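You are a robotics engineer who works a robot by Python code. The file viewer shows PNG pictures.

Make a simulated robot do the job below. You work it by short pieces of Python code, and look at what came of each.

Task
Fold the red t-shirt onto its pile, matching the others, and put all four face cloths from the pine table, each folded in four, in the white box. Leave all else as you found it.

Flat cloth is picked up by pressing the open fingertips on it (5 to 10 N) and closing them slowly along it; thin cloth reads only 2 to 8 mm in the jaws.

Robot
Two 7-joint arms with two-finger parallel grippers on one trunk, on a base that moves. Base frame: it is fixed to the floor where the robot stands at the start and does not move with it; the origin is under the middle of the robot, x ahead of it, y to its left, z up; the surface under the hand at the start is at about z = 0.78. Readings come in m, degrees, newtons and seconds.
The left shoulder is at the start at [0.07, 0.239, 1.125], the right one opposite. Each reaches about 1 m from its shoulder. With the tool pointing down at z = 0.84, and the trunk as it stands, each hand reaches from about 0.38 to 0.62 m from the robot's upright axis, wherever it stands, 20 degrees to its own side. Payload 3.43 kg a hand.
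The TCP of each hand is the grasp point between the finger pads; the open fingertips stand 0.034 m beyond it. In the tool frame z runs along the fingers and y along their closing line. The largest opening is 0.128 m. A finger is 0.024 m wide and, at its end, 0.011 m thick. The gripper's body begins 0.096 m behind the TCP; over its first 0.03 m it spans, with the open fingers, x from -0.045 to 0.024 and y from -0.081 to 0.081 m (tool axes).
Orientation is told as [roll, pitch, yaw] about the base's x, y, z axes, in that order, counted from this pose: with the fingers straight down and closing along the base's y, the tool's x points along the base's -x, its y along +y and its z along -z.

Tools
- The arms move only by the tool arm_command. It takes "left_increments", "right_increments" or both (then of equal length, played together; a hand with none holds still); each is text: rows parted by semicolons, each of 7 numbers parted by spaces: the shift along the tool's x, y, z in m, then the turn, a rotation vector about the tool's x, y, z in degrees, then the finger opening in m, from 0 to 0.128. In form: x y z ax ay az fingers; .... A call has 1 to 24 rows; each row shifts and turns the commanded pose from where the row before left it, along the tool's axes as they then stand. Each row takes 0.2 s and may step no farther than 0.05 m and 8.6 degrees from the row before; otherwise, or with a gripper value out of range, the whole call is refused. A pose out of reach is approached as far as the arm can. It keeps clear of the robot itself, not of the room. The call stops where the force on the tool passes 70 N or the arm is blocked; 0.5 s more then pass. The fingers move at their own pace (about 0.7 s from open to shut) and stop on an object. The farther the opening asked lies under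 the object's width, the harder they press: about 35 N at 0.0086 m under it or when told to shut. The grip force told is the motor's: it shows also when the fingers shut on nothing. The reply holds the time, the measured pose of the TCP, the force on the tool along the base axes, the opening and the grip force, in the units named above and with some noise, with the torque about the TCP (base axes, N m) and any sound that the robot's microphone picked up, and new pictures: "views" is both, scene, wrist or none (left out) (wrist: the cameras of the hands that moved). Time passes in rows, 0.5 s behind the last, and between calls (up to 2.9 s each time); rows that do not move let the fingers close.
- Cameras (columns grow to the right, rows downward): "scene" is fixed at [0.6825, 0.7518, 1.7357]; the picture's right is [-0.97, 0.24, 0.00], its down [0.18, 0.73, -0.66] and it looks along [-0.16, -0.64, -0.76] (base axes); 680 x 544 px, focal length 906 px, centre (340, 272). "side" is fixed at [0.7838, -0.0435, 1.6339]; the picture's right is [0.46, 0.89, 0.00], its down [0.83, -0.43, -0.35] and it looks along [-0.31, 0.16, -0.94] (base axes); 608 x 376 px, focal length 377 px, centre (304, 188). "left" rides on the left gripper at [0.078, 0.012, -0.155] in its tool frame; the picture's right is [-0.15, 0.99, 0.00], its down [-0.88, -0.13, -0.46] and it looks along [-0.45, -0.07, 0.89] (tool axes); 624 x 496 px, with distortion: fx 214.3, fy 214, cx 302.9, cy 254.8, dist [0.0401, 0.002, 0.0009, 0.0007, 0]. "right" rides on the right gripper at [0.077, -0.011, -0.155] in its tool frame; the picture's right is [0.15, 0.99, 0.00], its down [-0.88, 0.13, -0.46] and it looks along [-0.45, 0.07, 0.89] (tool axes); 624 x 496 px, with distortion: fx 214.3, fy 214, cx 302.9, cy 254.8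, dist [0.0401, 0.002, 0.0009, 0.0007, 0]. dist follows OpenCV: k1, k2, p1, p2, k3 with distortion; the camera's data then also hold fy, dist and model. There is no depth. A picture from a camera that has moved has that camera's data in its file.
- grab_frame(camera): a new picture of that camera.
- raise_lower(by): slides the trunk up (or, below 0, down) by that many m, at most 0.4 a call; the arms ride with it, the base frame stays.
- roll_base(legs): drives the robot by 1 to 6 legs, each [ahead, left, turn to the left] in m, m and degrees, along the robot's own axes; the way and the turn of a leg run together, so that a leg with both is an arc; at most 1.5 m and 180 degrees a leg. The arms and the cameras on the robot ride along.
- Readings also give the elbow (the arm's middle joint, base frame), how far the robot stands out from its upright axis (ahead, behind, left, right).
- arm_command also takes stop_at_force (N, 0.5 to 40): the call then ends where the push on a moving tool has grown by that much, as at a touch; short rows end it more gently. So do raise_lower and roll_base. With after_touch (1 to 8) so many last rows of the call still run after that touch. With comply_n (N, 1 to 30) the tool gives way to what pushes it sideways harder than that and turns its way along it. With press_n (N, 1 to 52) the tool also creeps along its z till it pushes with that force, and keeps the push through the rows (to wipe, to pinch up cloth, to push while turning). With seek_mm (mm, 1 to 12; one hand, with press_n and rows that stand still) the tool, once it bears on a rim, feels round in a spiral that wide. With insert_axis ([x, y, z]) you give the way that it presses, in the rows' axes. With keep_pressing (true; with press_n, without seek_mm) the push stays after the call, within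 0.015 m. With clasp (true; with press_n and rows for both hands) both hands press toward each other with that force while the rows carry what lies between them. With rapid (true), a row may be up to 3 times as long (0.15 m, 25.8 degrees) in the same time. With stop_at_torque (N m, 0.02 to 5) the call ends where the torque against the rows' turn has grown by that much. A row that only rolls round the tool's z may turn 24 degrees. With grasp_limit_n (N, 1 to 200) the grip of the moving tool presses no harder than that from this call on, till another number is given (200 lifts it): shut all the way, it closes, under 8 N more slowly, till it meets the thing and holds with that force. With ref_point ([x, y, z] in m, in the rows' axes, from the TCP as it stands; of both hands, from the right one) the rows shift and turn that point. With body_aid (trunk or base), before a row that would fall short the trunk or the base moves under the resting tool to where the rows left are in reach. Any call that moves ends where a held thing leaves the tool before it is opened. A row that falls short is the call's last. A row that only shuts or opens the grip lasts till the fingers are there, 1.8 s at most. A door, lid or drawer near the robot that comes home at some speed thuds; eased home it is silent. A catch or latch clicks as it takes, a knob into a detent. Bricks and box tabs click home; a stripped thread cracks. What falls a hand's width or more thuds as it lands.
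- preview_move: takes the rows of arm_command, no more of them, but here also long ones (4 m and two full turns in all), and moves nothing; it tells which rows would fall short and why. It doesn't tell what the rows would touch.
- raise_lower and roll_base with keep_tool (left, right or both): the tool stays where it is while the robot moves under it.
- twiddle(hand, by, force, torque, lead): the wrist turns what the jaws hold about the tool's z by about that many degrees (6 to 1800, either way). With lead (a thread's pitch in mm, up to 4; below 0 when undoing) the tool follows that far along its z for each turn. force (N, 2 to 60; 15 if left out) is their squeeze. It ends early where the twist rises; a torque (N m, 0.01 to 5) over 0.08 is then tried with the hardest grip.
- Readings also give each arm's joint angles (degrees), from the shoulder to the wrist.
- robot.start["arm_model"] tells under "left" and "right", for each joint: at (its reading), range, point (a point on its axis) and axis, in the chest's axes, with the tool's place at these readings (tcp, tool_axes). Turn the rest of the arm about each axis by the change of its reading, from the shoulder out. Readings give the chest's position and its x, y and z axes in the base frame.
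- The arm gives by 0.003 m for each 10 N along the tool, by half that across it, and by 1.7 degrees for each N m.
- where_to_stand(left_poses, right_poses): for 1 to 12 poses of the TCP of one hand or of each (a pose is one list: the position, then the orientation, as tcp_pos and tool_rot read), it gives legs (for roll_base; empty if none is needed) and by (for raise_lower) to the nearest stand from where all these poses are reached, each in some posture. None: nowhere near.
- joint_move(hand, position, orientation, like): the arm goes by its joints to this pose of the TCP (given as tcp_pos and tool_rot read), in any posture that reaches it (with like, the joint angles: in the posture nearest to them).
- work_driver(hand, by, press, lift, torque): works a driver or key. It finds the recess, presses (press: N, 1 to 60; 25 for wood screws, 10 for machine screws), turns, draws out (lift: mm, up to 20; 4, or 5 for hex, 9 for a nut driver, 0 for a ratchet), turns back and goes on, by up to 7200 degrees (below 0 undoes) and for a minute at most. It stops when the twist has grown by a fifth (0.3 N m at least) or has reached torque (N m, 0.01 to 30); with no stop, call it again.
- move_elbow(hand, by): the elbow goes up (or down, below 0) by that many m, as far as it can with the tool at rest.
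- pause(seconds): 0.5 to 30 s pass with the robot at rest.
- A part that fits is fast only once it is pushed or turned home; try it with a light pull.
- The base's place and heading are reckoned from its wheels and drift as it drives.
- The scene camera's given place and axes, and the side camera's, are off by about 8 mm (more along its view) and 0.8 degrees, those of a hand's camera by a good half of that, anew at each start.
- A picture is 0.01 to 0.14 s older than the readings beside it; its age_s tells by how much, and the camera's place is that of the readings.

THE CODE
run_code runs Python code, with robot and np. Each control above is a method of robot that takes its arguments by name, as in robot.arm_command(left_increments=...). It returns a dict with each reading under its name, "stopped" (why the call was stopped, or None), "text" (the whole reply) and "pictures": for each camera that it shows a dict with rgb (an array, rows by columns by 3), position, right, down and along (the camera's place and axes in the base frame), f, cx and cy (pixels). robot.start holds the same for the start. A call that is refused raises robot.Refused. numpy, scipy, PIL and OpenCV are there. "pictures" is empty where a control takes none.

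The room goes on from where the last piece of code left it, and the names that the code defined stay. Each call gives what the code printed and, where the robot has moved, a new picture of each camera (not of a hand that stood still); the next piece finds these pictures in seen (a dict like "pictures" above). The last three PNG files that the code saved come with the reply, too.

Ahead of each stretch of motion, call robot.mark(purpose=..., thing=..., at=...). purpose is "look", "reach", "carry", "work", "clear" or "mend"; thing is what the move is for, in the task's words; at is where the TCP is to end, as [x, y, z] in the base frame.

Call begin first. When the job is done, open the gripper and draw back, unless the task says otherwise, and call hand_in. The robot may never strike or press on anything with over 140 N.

Request:
begin()

```text
The code runs in /workdir/runs/start0.
clock: 0.0
left_tcp_pos: [0.495, 0.2503, 1.019]
left_tool_rot: [0.0, 0.1, 0.1]
left_force: [0.0, 0.0, 0.0]
left_ft_torque: [0.0, 0.0, 0.0]
left_width: 0.128
left_gripper_force: 0.0
left_joint angles: [105.7, 51.4, -87.6, 121.0, 105.9, -97.3, 70.9]
left_elbow: [0.351, 0.554, 1.205]
right_tcp_pos: [0.6591, -0.2279, 1.0305]
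right_tool_rot: [0.0, 0.0, 0.0]
right_force: [0.0, 0.0, 0.0]
right_ft_torque: [0.0, 0.0, 0.0]
right_width: 0.128
right_gripper_force: 0.0
right_joint angles: [105.3, 36.5, -92.2, 87.3, -78.2, 97.3, -128.6]
right_elbow: [0.421, -0.468, 1.219]
trunk travel left (down, up): [-0.605, 0.335]
robot x, y, heading: [0.0024, 0.0044, -0.1]
stands out: [0.71, 0.3, 0.62, 0.54]
chest position: [0.0047, 0.0003, 1.1242]
chest axes: [[1.0, 0.0, -0.0042], [0.0, 1.0, -0.0003], [0.0042, 0.0003, 1.0]]
at 0 s; pictures: scene, right, left, side
```

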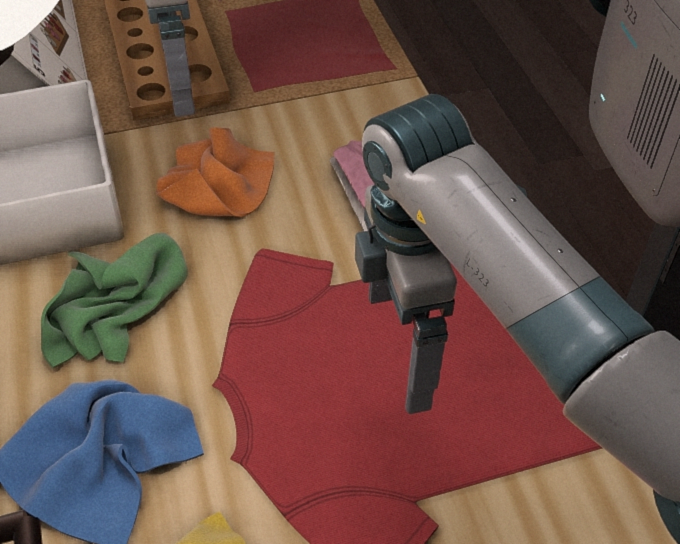

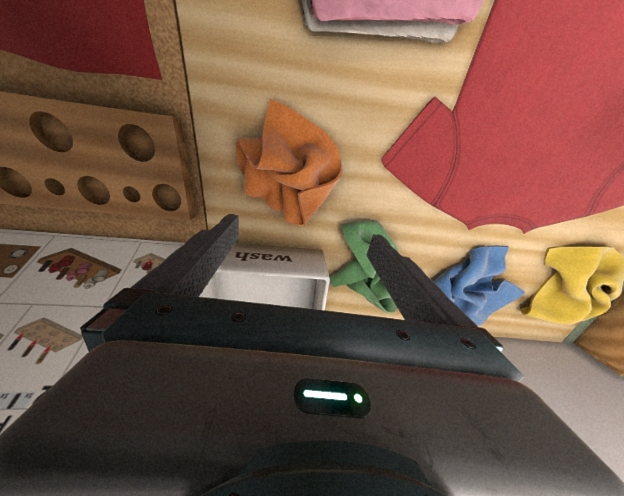

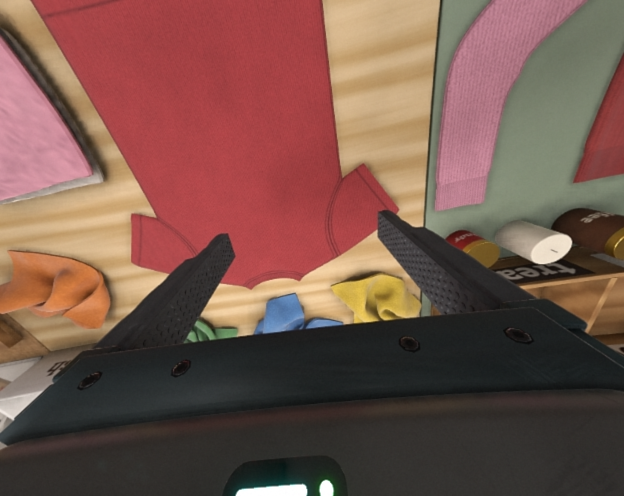

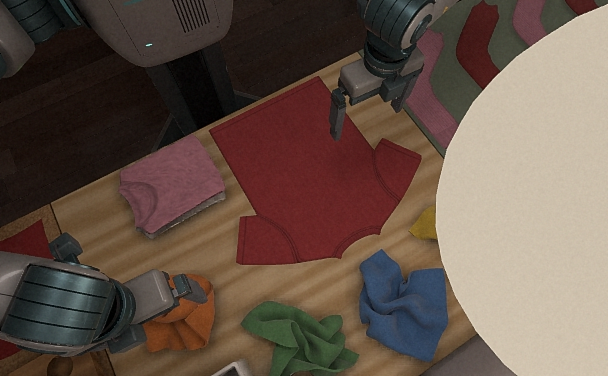

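```python
import numpy as np, cv2
from PIL import Image
print(robot.start.keys())
for k,v in robot.start['pictures'].items():
    print(k,{a:(b if a!='rgb' else b.shape) for a,b in v.items()})
print(robot.start['arm_model'])
P=robot.start['pictures']
def save(name,rgb,s=2):
    Image.fromarray(cv2.resize(rgb,None,fx=s,fy=s,interpolation=cv2.INTER_CUBIC)).save(name)
save('a_side.png',P['side']['rgb'],2.5); save('a_scene.png',P['scene']['rgb'],2); save('a_right.png',P['right']['rgb'],2)
print([m for m in dir(robot) if not m.startswith('_')])
```

```text
dict_keys(['stopped', 'text', 'clock', 'left_tcp_pos', 'left_tool_rot', 'left_force', 'left_ft_torque', 'left_width', 'left_gripper_force', 'left_joint angles', 'left_elbow', 'right_tcp_pos', 'right_tool_rot', 'right_force', 'right_ft_torque', 'right_width', 'right_gripper_force', 'right_joint angles', 'right_elbow', 'trunk travel left (down, up)', 'robot x, y, heading', 'stands out', 'chest position', 'chest axes', 'pictures', 'arm_model'])
scene {'position': array([0.6825, 0.7518, 1.7357]), 'right': array([-0.9704,  0.2417,  0.    ]), 'down': array([ 0.1826,  0.7331, -0.6551]), 'along': array([-0.1583, -0.6357, -0.7555]), 'f': 906.0, 'cx': 340.0, 'cy': 272.0, 'age_s': 0.062, 'rgb': (544, 680, 3)}
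right {'position': array([ 0.5815, -0.239 ,  1.1858]), 'right': array([-1.449e-01,  9.894e-01,  5.000e-04]), 'down': array([0.8811, 0.1288, 0.4552]), 'along': array([ 0.4502,  0.0665, -0.8904]), 'f': 214.3, 'cx': 302.9, 'cy': 254.8, 'fy': 214.0, 'dist': array([0.0401, 0.002 , 0.0009, 0.0007, 0.    ]), 'model': 'radial', 'age_s': 0.021, 'rgb': (496, 624, 3)}
left {'position': array([0.4171, 0.2619, 1.1736]), 'right': array([ 1.461e-01,  9.893e-01, -5.000e-04]), 'down': array([ 0.8813, -0.1299,  0.4543]), 'along': array([ 0.4494, -0.0668, -0.8908]), 'f': 214.3, 'cx': 302.9, 'cy': 254.8, 'fy': 214.0, 'dist': array([0.0401, 0.002 , 0.0009, 0.0007, 0.    ]), 'model': 'radial', 'age_s': 0.045, 'rgb': (496, 624, 3)}
side {'position': array([ 0.7838, -0.0435,  1.6339]), 'right': array([0.4601, 0.8879, 0.    ]), 'down': array([ 0.8308, -0.4305, -0.3527]), 'along': array([-0.3132,  0.1623, -0.9357]), 'f': 377.0, 'cx': 304.0, 'cy': 188.0, 'age_s': 0.121, 'rgb': (376, 608, 3)}
{'left': {'at': [105.7, 51.43, -87.59, 121.02, 105.93, -97.34, 70.89], 'range': [[-66.0, 170.0], [-23.0, 147.0], [-147.0, 147.0], [2.0, 144.0], [-164.0, 164.0], [-115.0, 115.0], [-172.0, 172.0]], 'point': [[0.0652, 0.163, 0.0007], [0.0652, 0.2391, 0.0007], [0.1423, 0.3396, 0.0227], [0.3462, 0.5537, 0.0825], [0.4104, 0.4642, 0.1056], [0.4848, 0.2498, 0.1354], [0.4852, 0.2498, 0.0804]], 'axis': [[0.0, -1.0, -0.0003], [-0.2747, -0.0003, 0.9615], [-0.5995, -0.7817, -0.1715], [0.3061, -0.026, -0.9516], [-0.3248, 0.9368, -0.1301], [-0.9445, -0.3284, -0.0064], [-0.0069, 0.0001, 1.0]], 'slides': [False, False, False, False, False, False, False], 'tcp': [0.4864, 0.2497, -0.1006], 'tool_axes': [[-1.0, -0.001, -0.0069], [-0.001, 1.0, -0.0002], [0.0069, -0.0001, -1.0]]}, 'right': {'at': [105.27, 36.53, -92.18, 87.33, -78.17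, 97.32, -128.64], 'range': [[-66.0, 170.0], [-23.0, 147.0], [-147.0, 147.0], [2.0, 144.0], [-164.0, 164.0], [-115.0, 115.0], [-172.0, 172.0]], 'point': [[0.0652, -0.1636, 0.0006], [0.0652, -0.2397, 0.0006], [0.1647, -0.3163, 0.0282], [0.416, -0.4686, 0.0966], [0.507, -0.4058, 0.1177], [0.6486, -0.2286, 0.148], [0.649, -0.2286, 0.093]], 'axis': [[0.0, -1.0, -0.0003], [0.2674, 0.0003, -0.9636], [0.7742, -0.5954, 0.2147], [-0.2454, 0.0303, 0.9689], [0.6187, 0.7743, 0.1326], [-0.7807, 0.6248, -0.0057], [0.0077, 0.0005, -1.0]], 'slides': [False, False, False, False, False, False, False], 'tcp': [0.6504, -0.2285, -0.088], 'tool_axes': [[-1.0, 0.0006, -0.0077], [0.0006, 1.0, 0.0005], [0.0077, 0.0005, -1.0]]}}
['Refused', 'start']
at 0 s; pictures: a_side.png, a_scene.png, a_right.png
```

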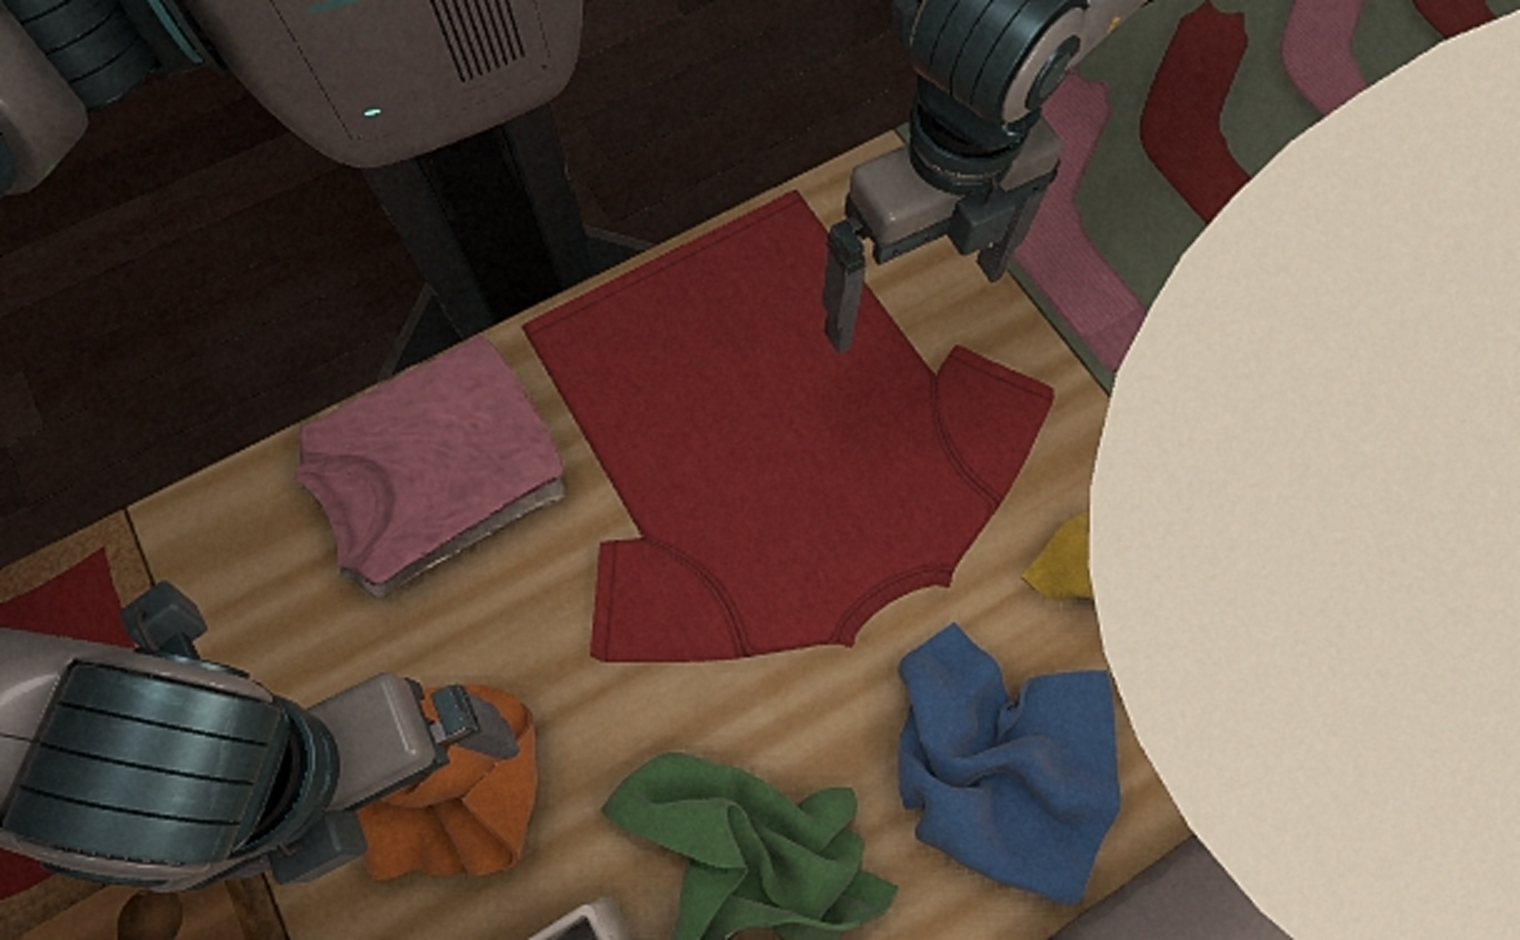

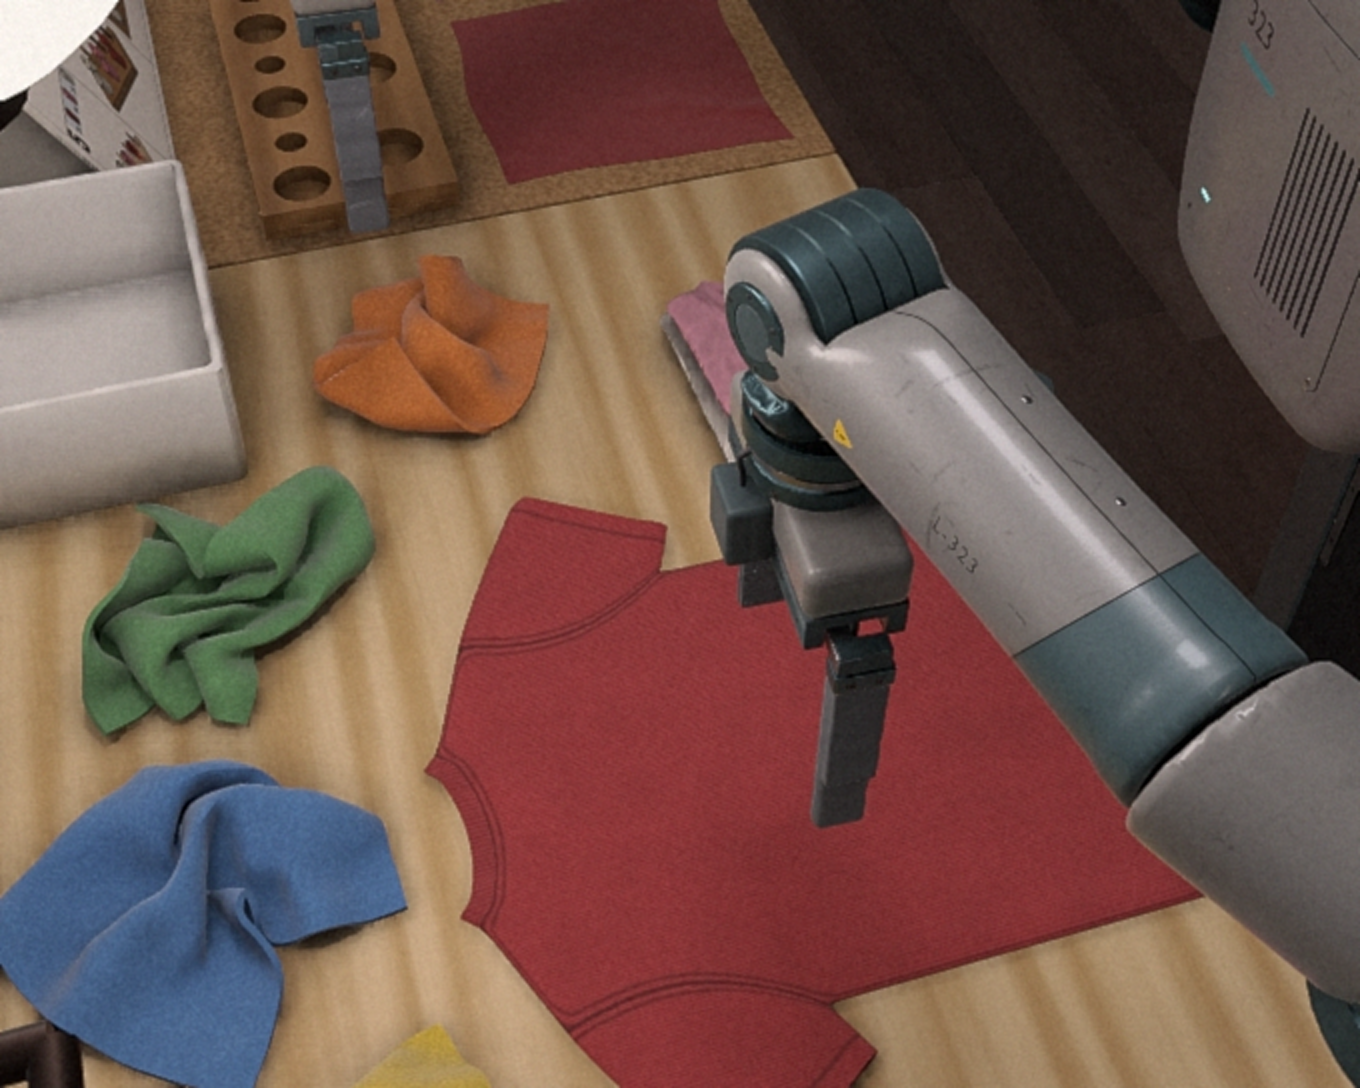

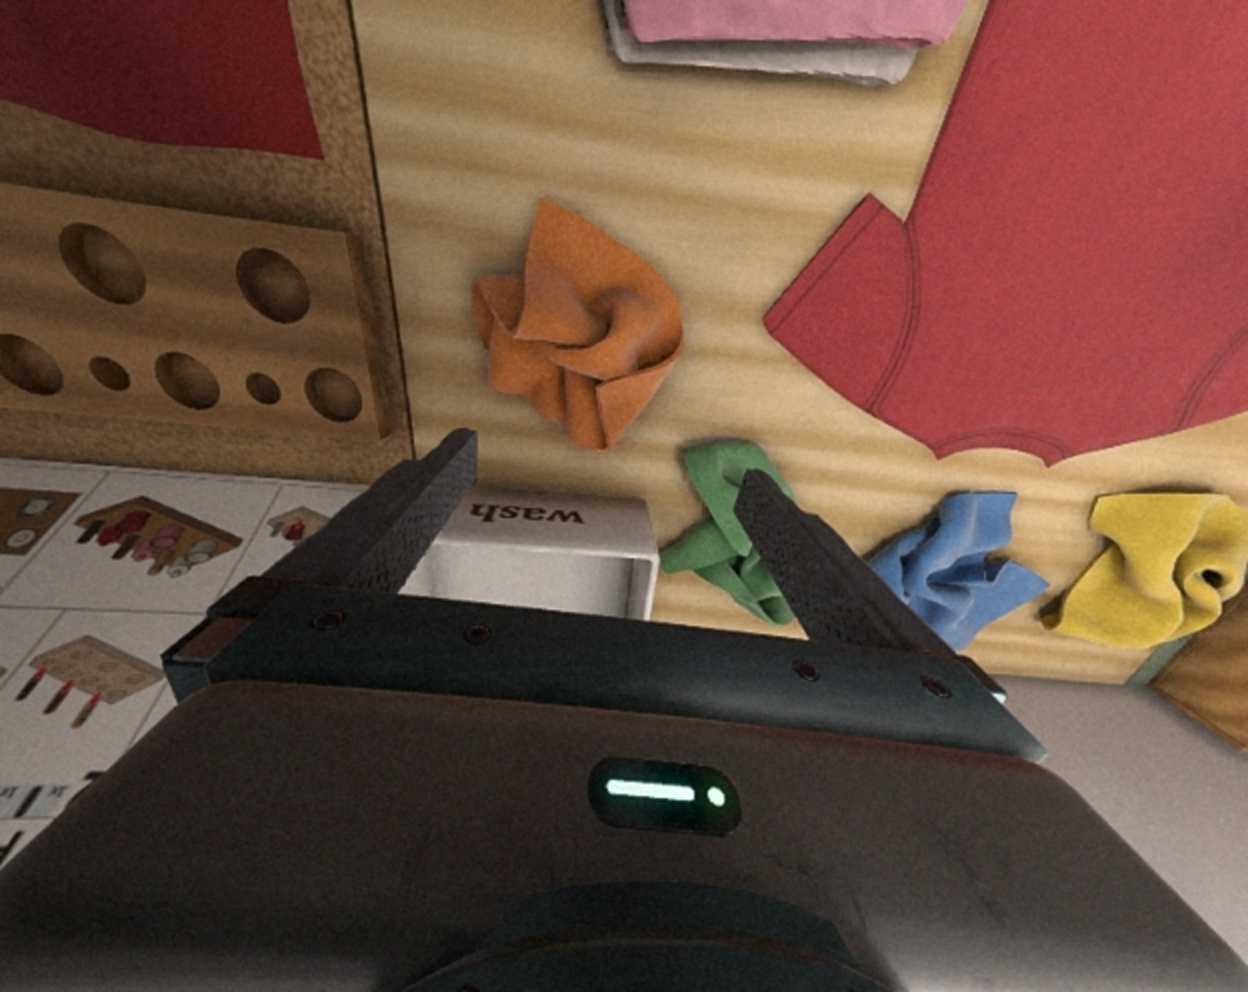

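```python
def proj(c,pts):
    pts=np.asarray(pts,float); d=pts-c['position']
    x=d@c['right']; y=d@c['down']; z=d@c['along']
    z=np.where(z>1e-3,z,np.nan)
    x=x/z; y=y/z
    if 'dist' in c:
        k1,k2,p1,p2,k3=c['dist']; r2=x*x+y*y
        rad=1+k1*r2+k2*r2*r2+k3*r2**3
        x,y=x*rad+2*p1*x*y+p2*(r2+2*x*x), y*rad+p1*(r2+2*y*y)+2*p2*x*y
    return np.stack([c['f']*x+c['cx'], c.get('fy',c['f'])*y+c['cy']],-1)
def ray(c,u,v):
    x=(u-c['cx'])/c['f']; y=(v-c['cy'])/c.get('fy',c['f'])
    if 'dist' in c:
        K=np.array([[c['f'],0,c['cx']],[0,c['fy'],c['cy']],[0,0,1]])
        x,y=cv2.undistortPointsIter(np.array([[[u,v]]],float),K,np.array(c['dist']),None,None,(3,50,1e-9))[0,0]
    d=x*c['right']+y*c['down']+c['along']
    return d/np.linalg.norm(d)
def bp(c,u,v,z=0.78):
    d=ray(c,u,v); return c['position']+d*(z-c['position'][2])/d[2]
def tri(*obs):
    A=np.zeros((3,3)); b=np.zeros(3)
    for c,u,v in obs:
        d=ray(c,u,v); M=np.eye(3)-np.outer(d,d); A+=M; b+=M@c['position']
    p=np.linalg.solve(A,b)
    return p,[float(np.linalg.norm(np.cross(p-c['position'],ray(c,u,v)))) for c,u,v in obs]
def ortho(c,z=0.78,xr=(0.2,1.1),yr=(-0.5,0.7),res=0.001,grid=0.05,gain=1.0):
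    # picture: up=+x , left=+y
    xs=np.arange(xr[1],xr[0],-res); ys=np.arange(yr[1],yr[0],-res)
    X,Y=np.meshgrid(xs,ys,indexing='ij')
    uv=proj(c,np.stack([X,Y,np.full_like(X,z)],-1)); uv=np.nan_to_num(uv,nan=-10).astype(np.float32)
    im=cv2.remap(c['rgb'],uv[...,0],uv[...,1],cv2.INTER_CUBIC)
    im=np.clip(im.astype(float)*gain,0,255).astype(np.uint8)
    if grid:
        ov=im.copy()
        for x in np.arange(np.ceil(xr[0]/grid)*grid,xr[1],grid):
            r=int(round((xr[1]-x)/res)); cv2.line(ov,(0,r),(im.shape[1],r),(255,255,255),1)
        for y in np.arange(np.ceil(yr[0]/grid)*grid,yr[1],grid):
            q=int(round((yr[1]-y)/res)); cv2.line(ov,(q,0),(q,im.shape[0]),(255,255,255),1)
        im=cv2.addWeighted(im,0.75,ov,0.25,0)
        for x in np.arange(np.ceil(xr[0]/grid)*grid,xr[1],grid):
            r=int(round((xr[1]-x)/res)); cv2.putText(im,'%.2f'%x,(2,r-2),0,0.4,(0,255,255),1)
        for y in np.arange(np.ceil(yr[0]/grid)*grid,yr[1],grid):
            q=int(round((yr[1]-y)/res)); cv2.putText(im,'%.2f'%y,(q-14,12),0,0.4,(0,255,255),1)
    return im
def sv(n,im): Image.fromarray(im).save(n)
sv('o_side.png',ortho(P['side'],gain=1.5)); sv('o_scene.png',ortho(P['scene'])); 
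sv('o_wr.png',np.vstack([ortho(P['left'],xr=(0.2,1.05))[:], ortho(P['right'],xr=(0.4,1.1))]))
```

```text
at 0 s; pictures: o_side.png, o_scene.png, o_wr.png
```

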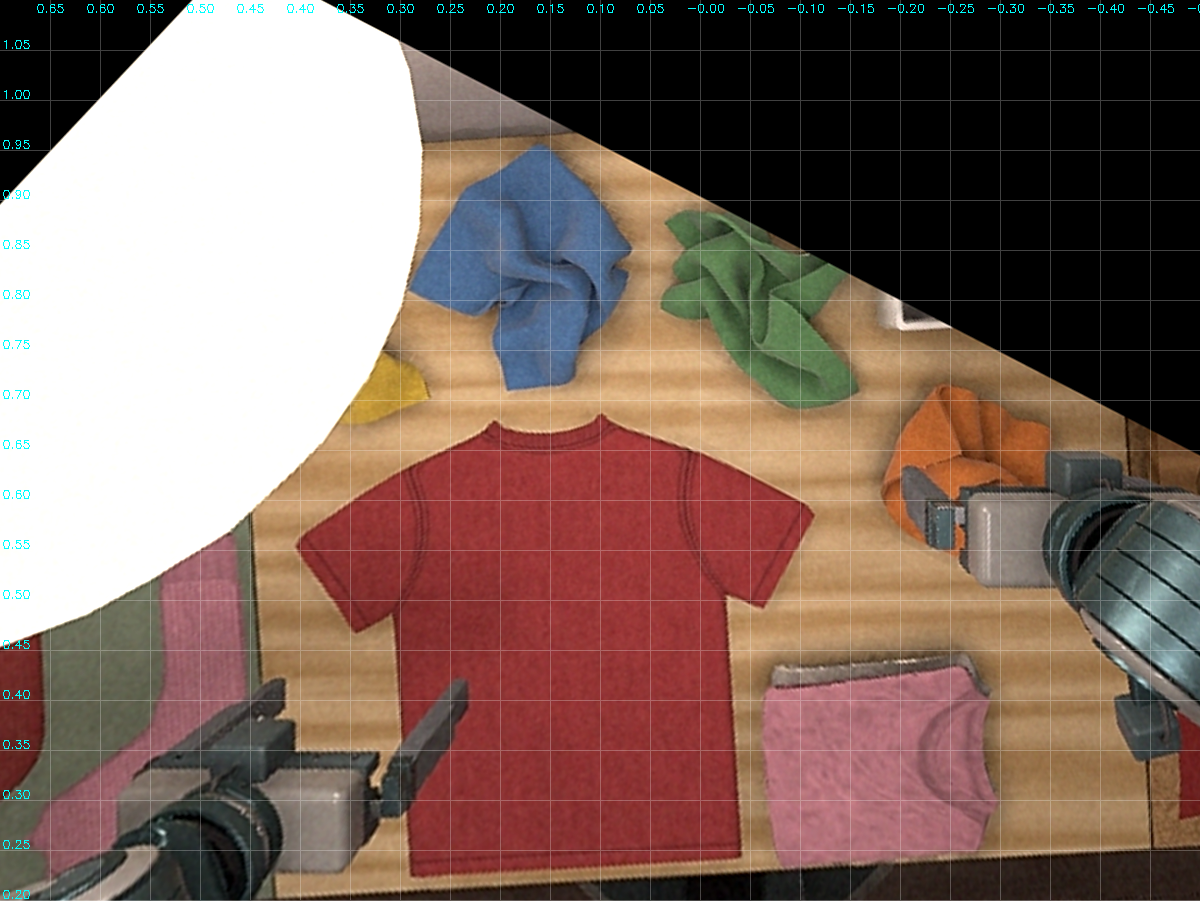

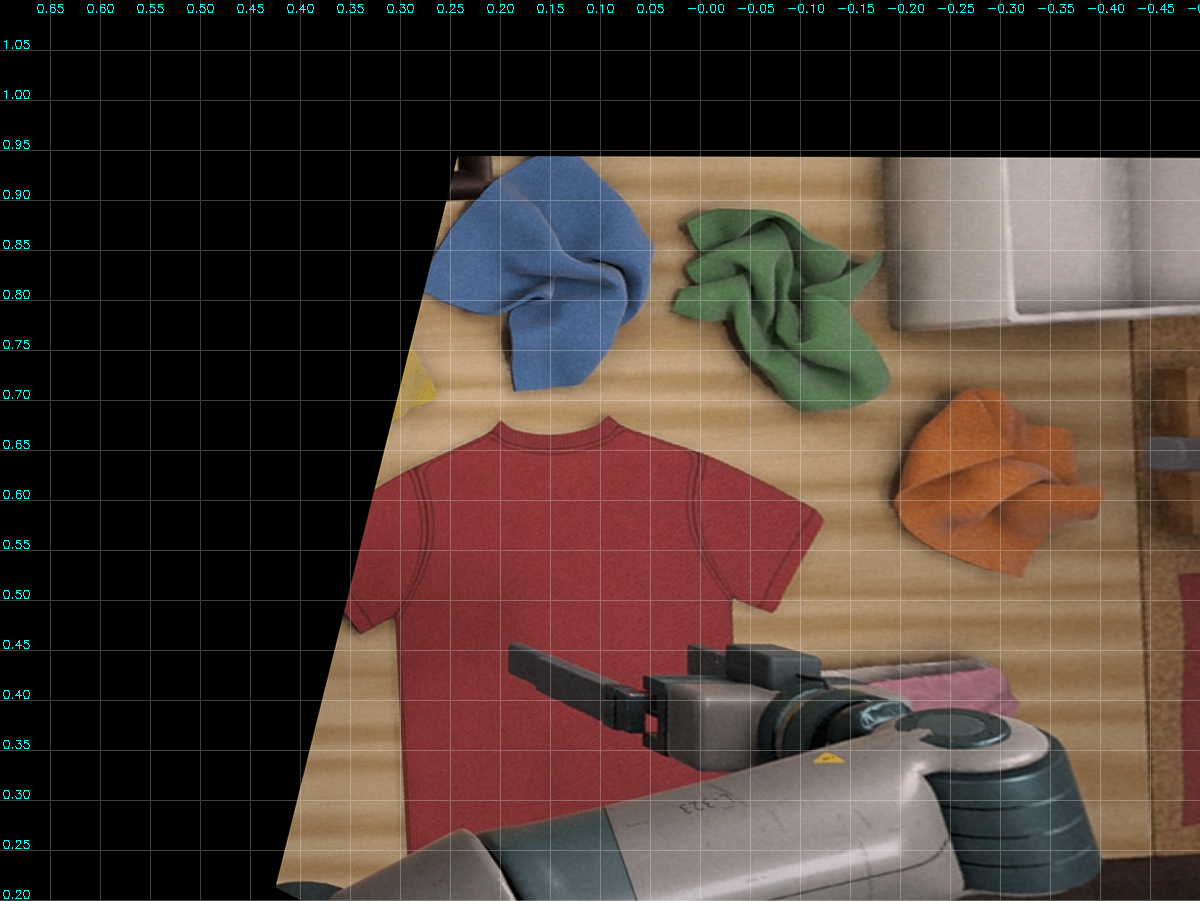

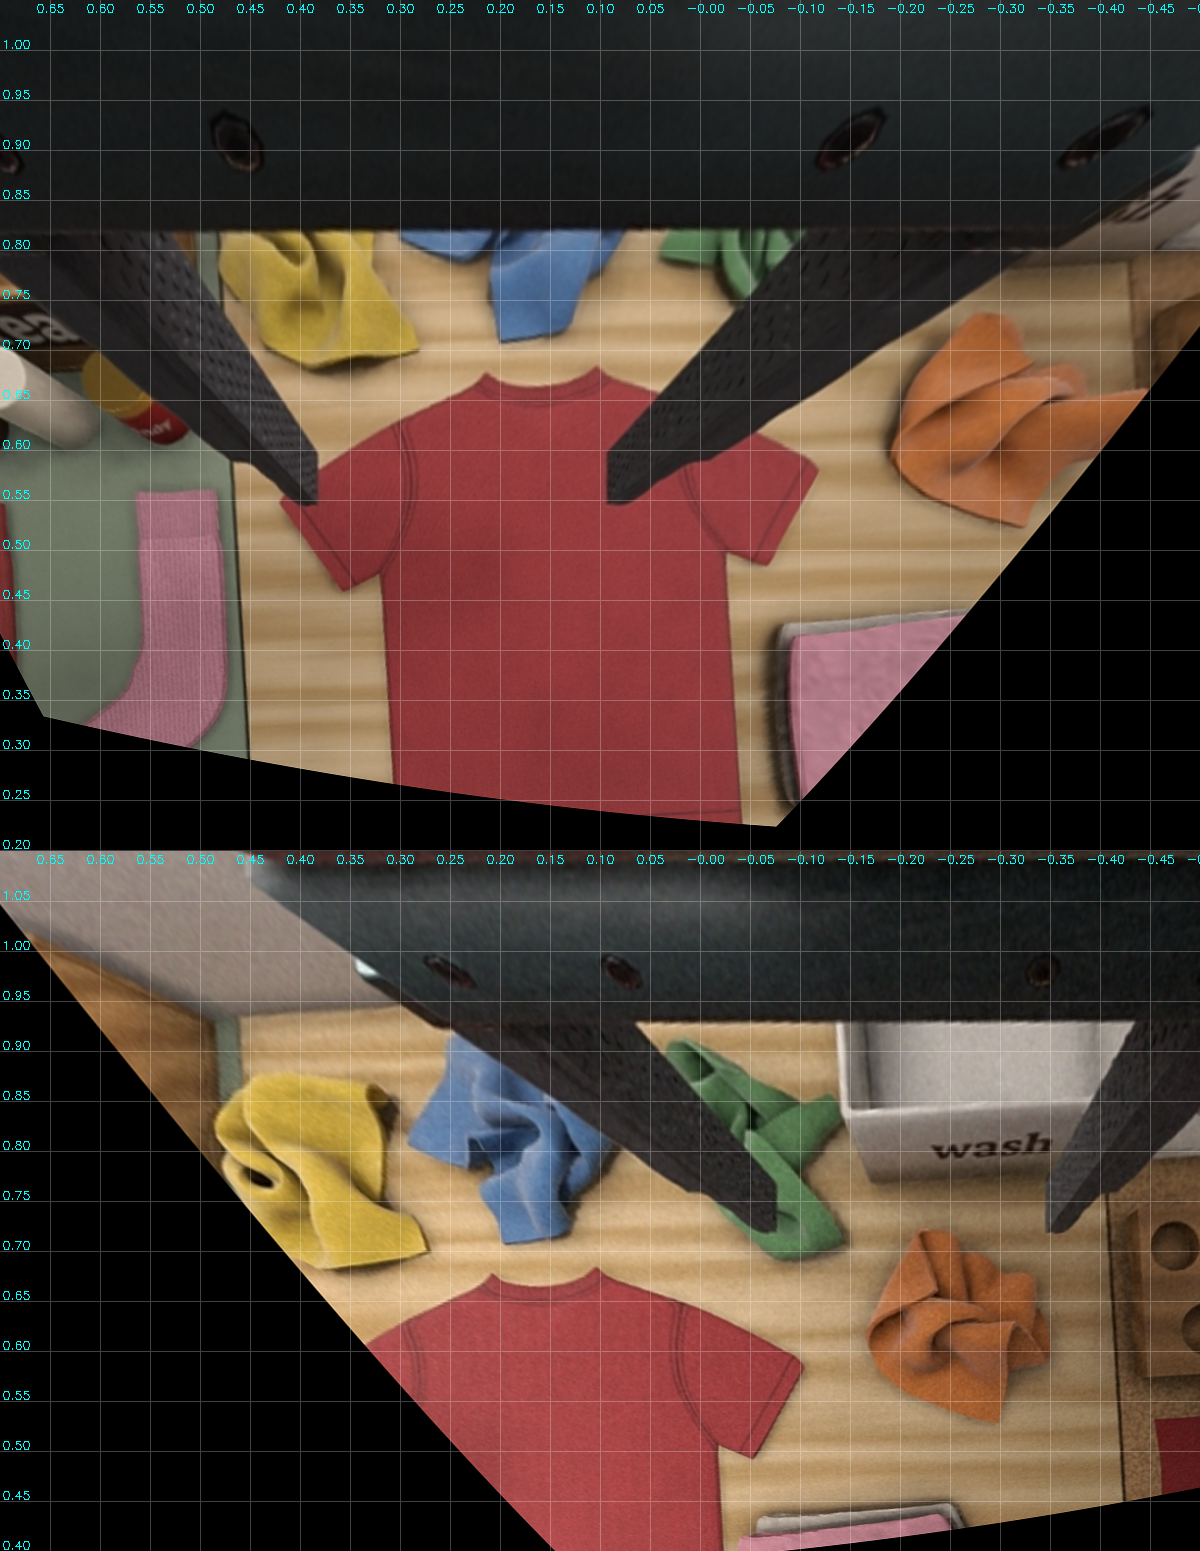

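```python
def grab(cam,n=4):
    fr=[]
    for i in range(n):
        r=robot.grab_frame(camera=cam)
        c=r['pictures'][cam]; fr.append(c['rgb'].astype(float))
    c=dict(c); c['rgb']=np.clip(np.mean(fr,0),0,255).astype(np.uint8)
    return c
r=robot.grab_frame(camera='side'); print(r.keys(), r['text'])
C0={k:grab(k,6) for k in ['side','scene','left','right']}
def crop(c,u0,v0,u1,v1,s=4,gain=1.0,step=20):
    im=c['rgb'][v0:v1,u0:u1]
    im=cv2.resize(im,None,fx=s,fy=s,interpolation=cv2.INTER_CUBIC)
    im=np.clip(im.astype(float)*gain,0,255).astype(np.uint8)
    for u in range((u0//step+1)*step,u1,step):
        q=int((u-u0+0.5)*s); cv2.line(im,(q,0),(q,8),(0,255,255),1); cv2.putText(im,str(u),(q-12,20),0,0.4,(0,255,255),1)
    for v in range((v0//step+1)*step,v1,step):
        q=int((v-v0+0.5)*s); cv2.line(im,(0,q),(8,q),(0,255,255),1); cv2.putText(im,str(v),(10,q+4),0,0.4,(0,255,255),1)
    return im
sv('a.png',crop(C0['side'],100,115,260,255,7,1.6))
sv('b.png',crop(C0['left'],0,0,624,360,2.4,1.1))
sv('c.png',crop(C0['right'],170,0,624,360,3,1.1))
```

```text
dict_keys(['stopped', 'text', 'taken', 'pictures']) taken
at 0 s; pictures: a.png, b.png, c.png
```

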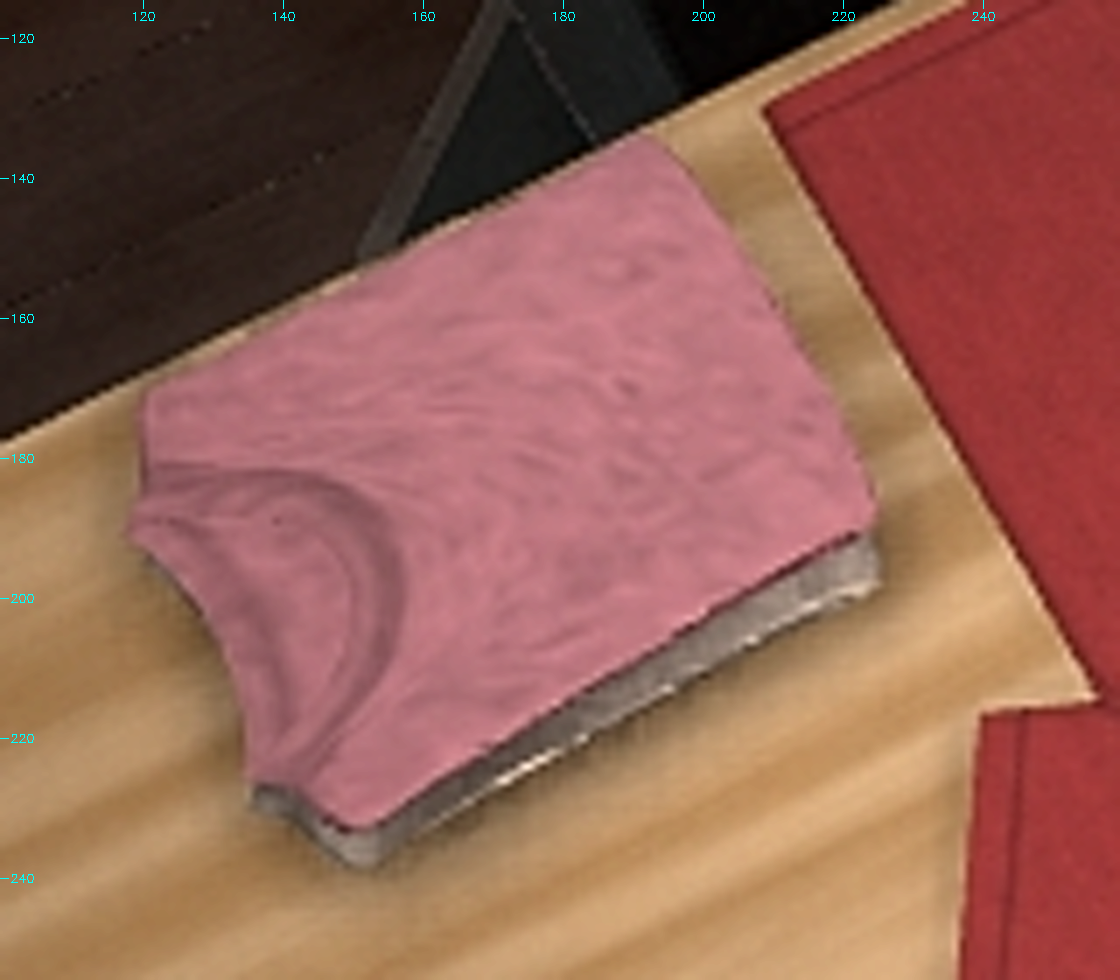

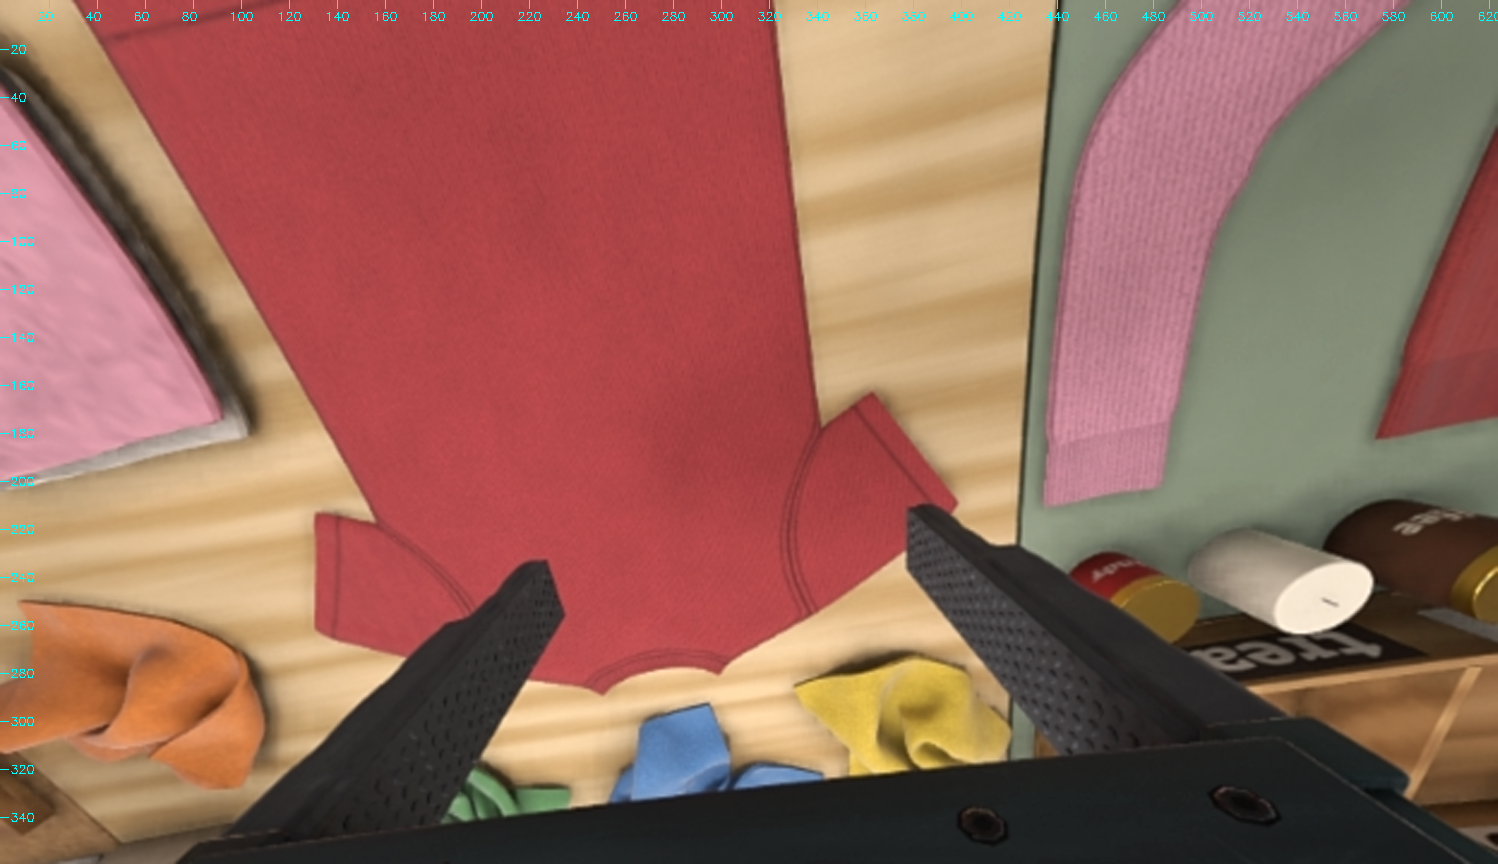

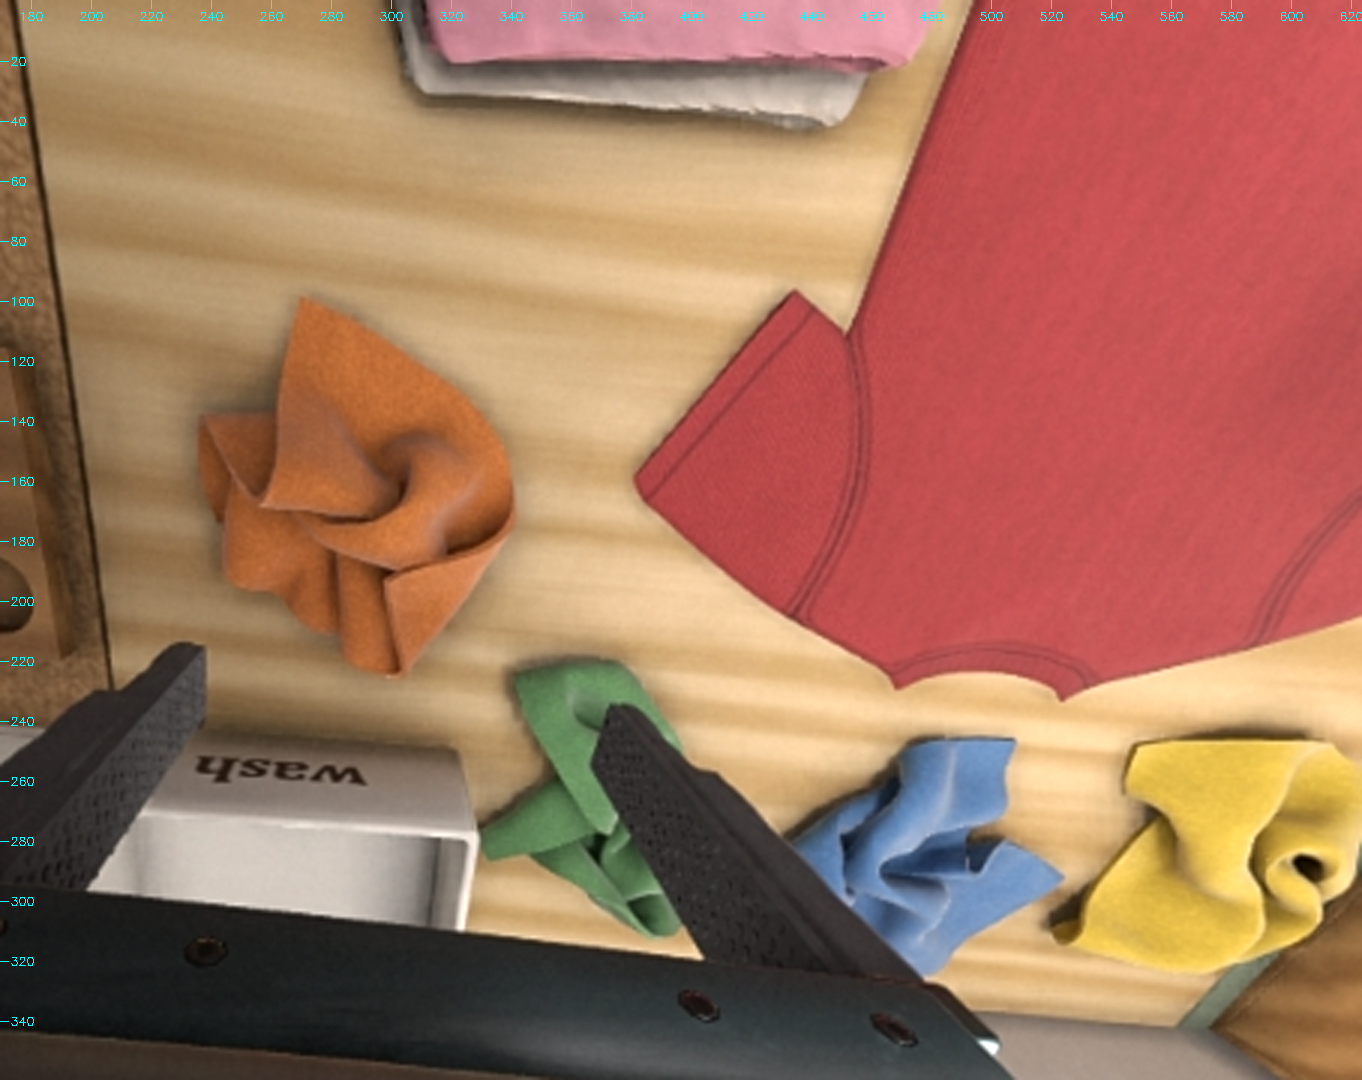

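```python
from scipy.spatial.transform import Rotation as Rot
R0=np.diag([-1.,1.,-1.])
def rpy2R(rpy): return Rot.from_euler('xyz',rpy,degrees=True).as_matrix()@R0
def R2rpy(R): return Rot.from_matrix(R@R0.T).as_euler('xyz',degrees=True)
S=robot.start
def tips(st,h,w=None):
    R=rpy2R(st[h+'_tool_rot']); p=np.array(st[h+'_tcp_pos']); w=st[h+'_width'] if w is None else w
    return np.array([p+R@np.array([sx*0.012,sy*(w/2+o),0.034]) for sy in(-1,1) for o in (0,0.011) for sx in (-1,1)])
def mark(im,c,pts,u0,v0,s,col=(0,255,0)):
    for u,v in proj(c,pts):
        if np.isfinite(u): cv2.circle(im,(int((u-u0+0.5)*s),int((v-v0+0.5)*s)),3,col,-1)
    return im
ims=[]
for cam,h,box in [('left','left',(200,195,400,275)),('right','right',(200,195,400,275))]:
    im=crop(C0[cam],*box,7,1.5,10); ims.append(mark(im,C0[cam],tips(S,h),box[0],box[1],7))
sv('a.png',np.vstack(ims))
ims=[]
for cam,h,box in [('scene','left',(380,370,460,430)),('scene','right',(145,75,225,135)),('side','left',(310,95,390,155)),('side','right',(150,260,230,320))]:
    im=crop(C0[cam],*box,8,1.5,10); ims.append(mark(im,C0[cam],tips(S,h),box[0],box[1],8))
sv('b.png',np.vstack([np.hstack(ims[:2]),np.hstack(ims[2:])]))
sv('c.png',crop(C0['side'],195,65,435,280,6,1.6,10))
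```

```text
at 0 s; pictures: a.png, b.png, c.png
```

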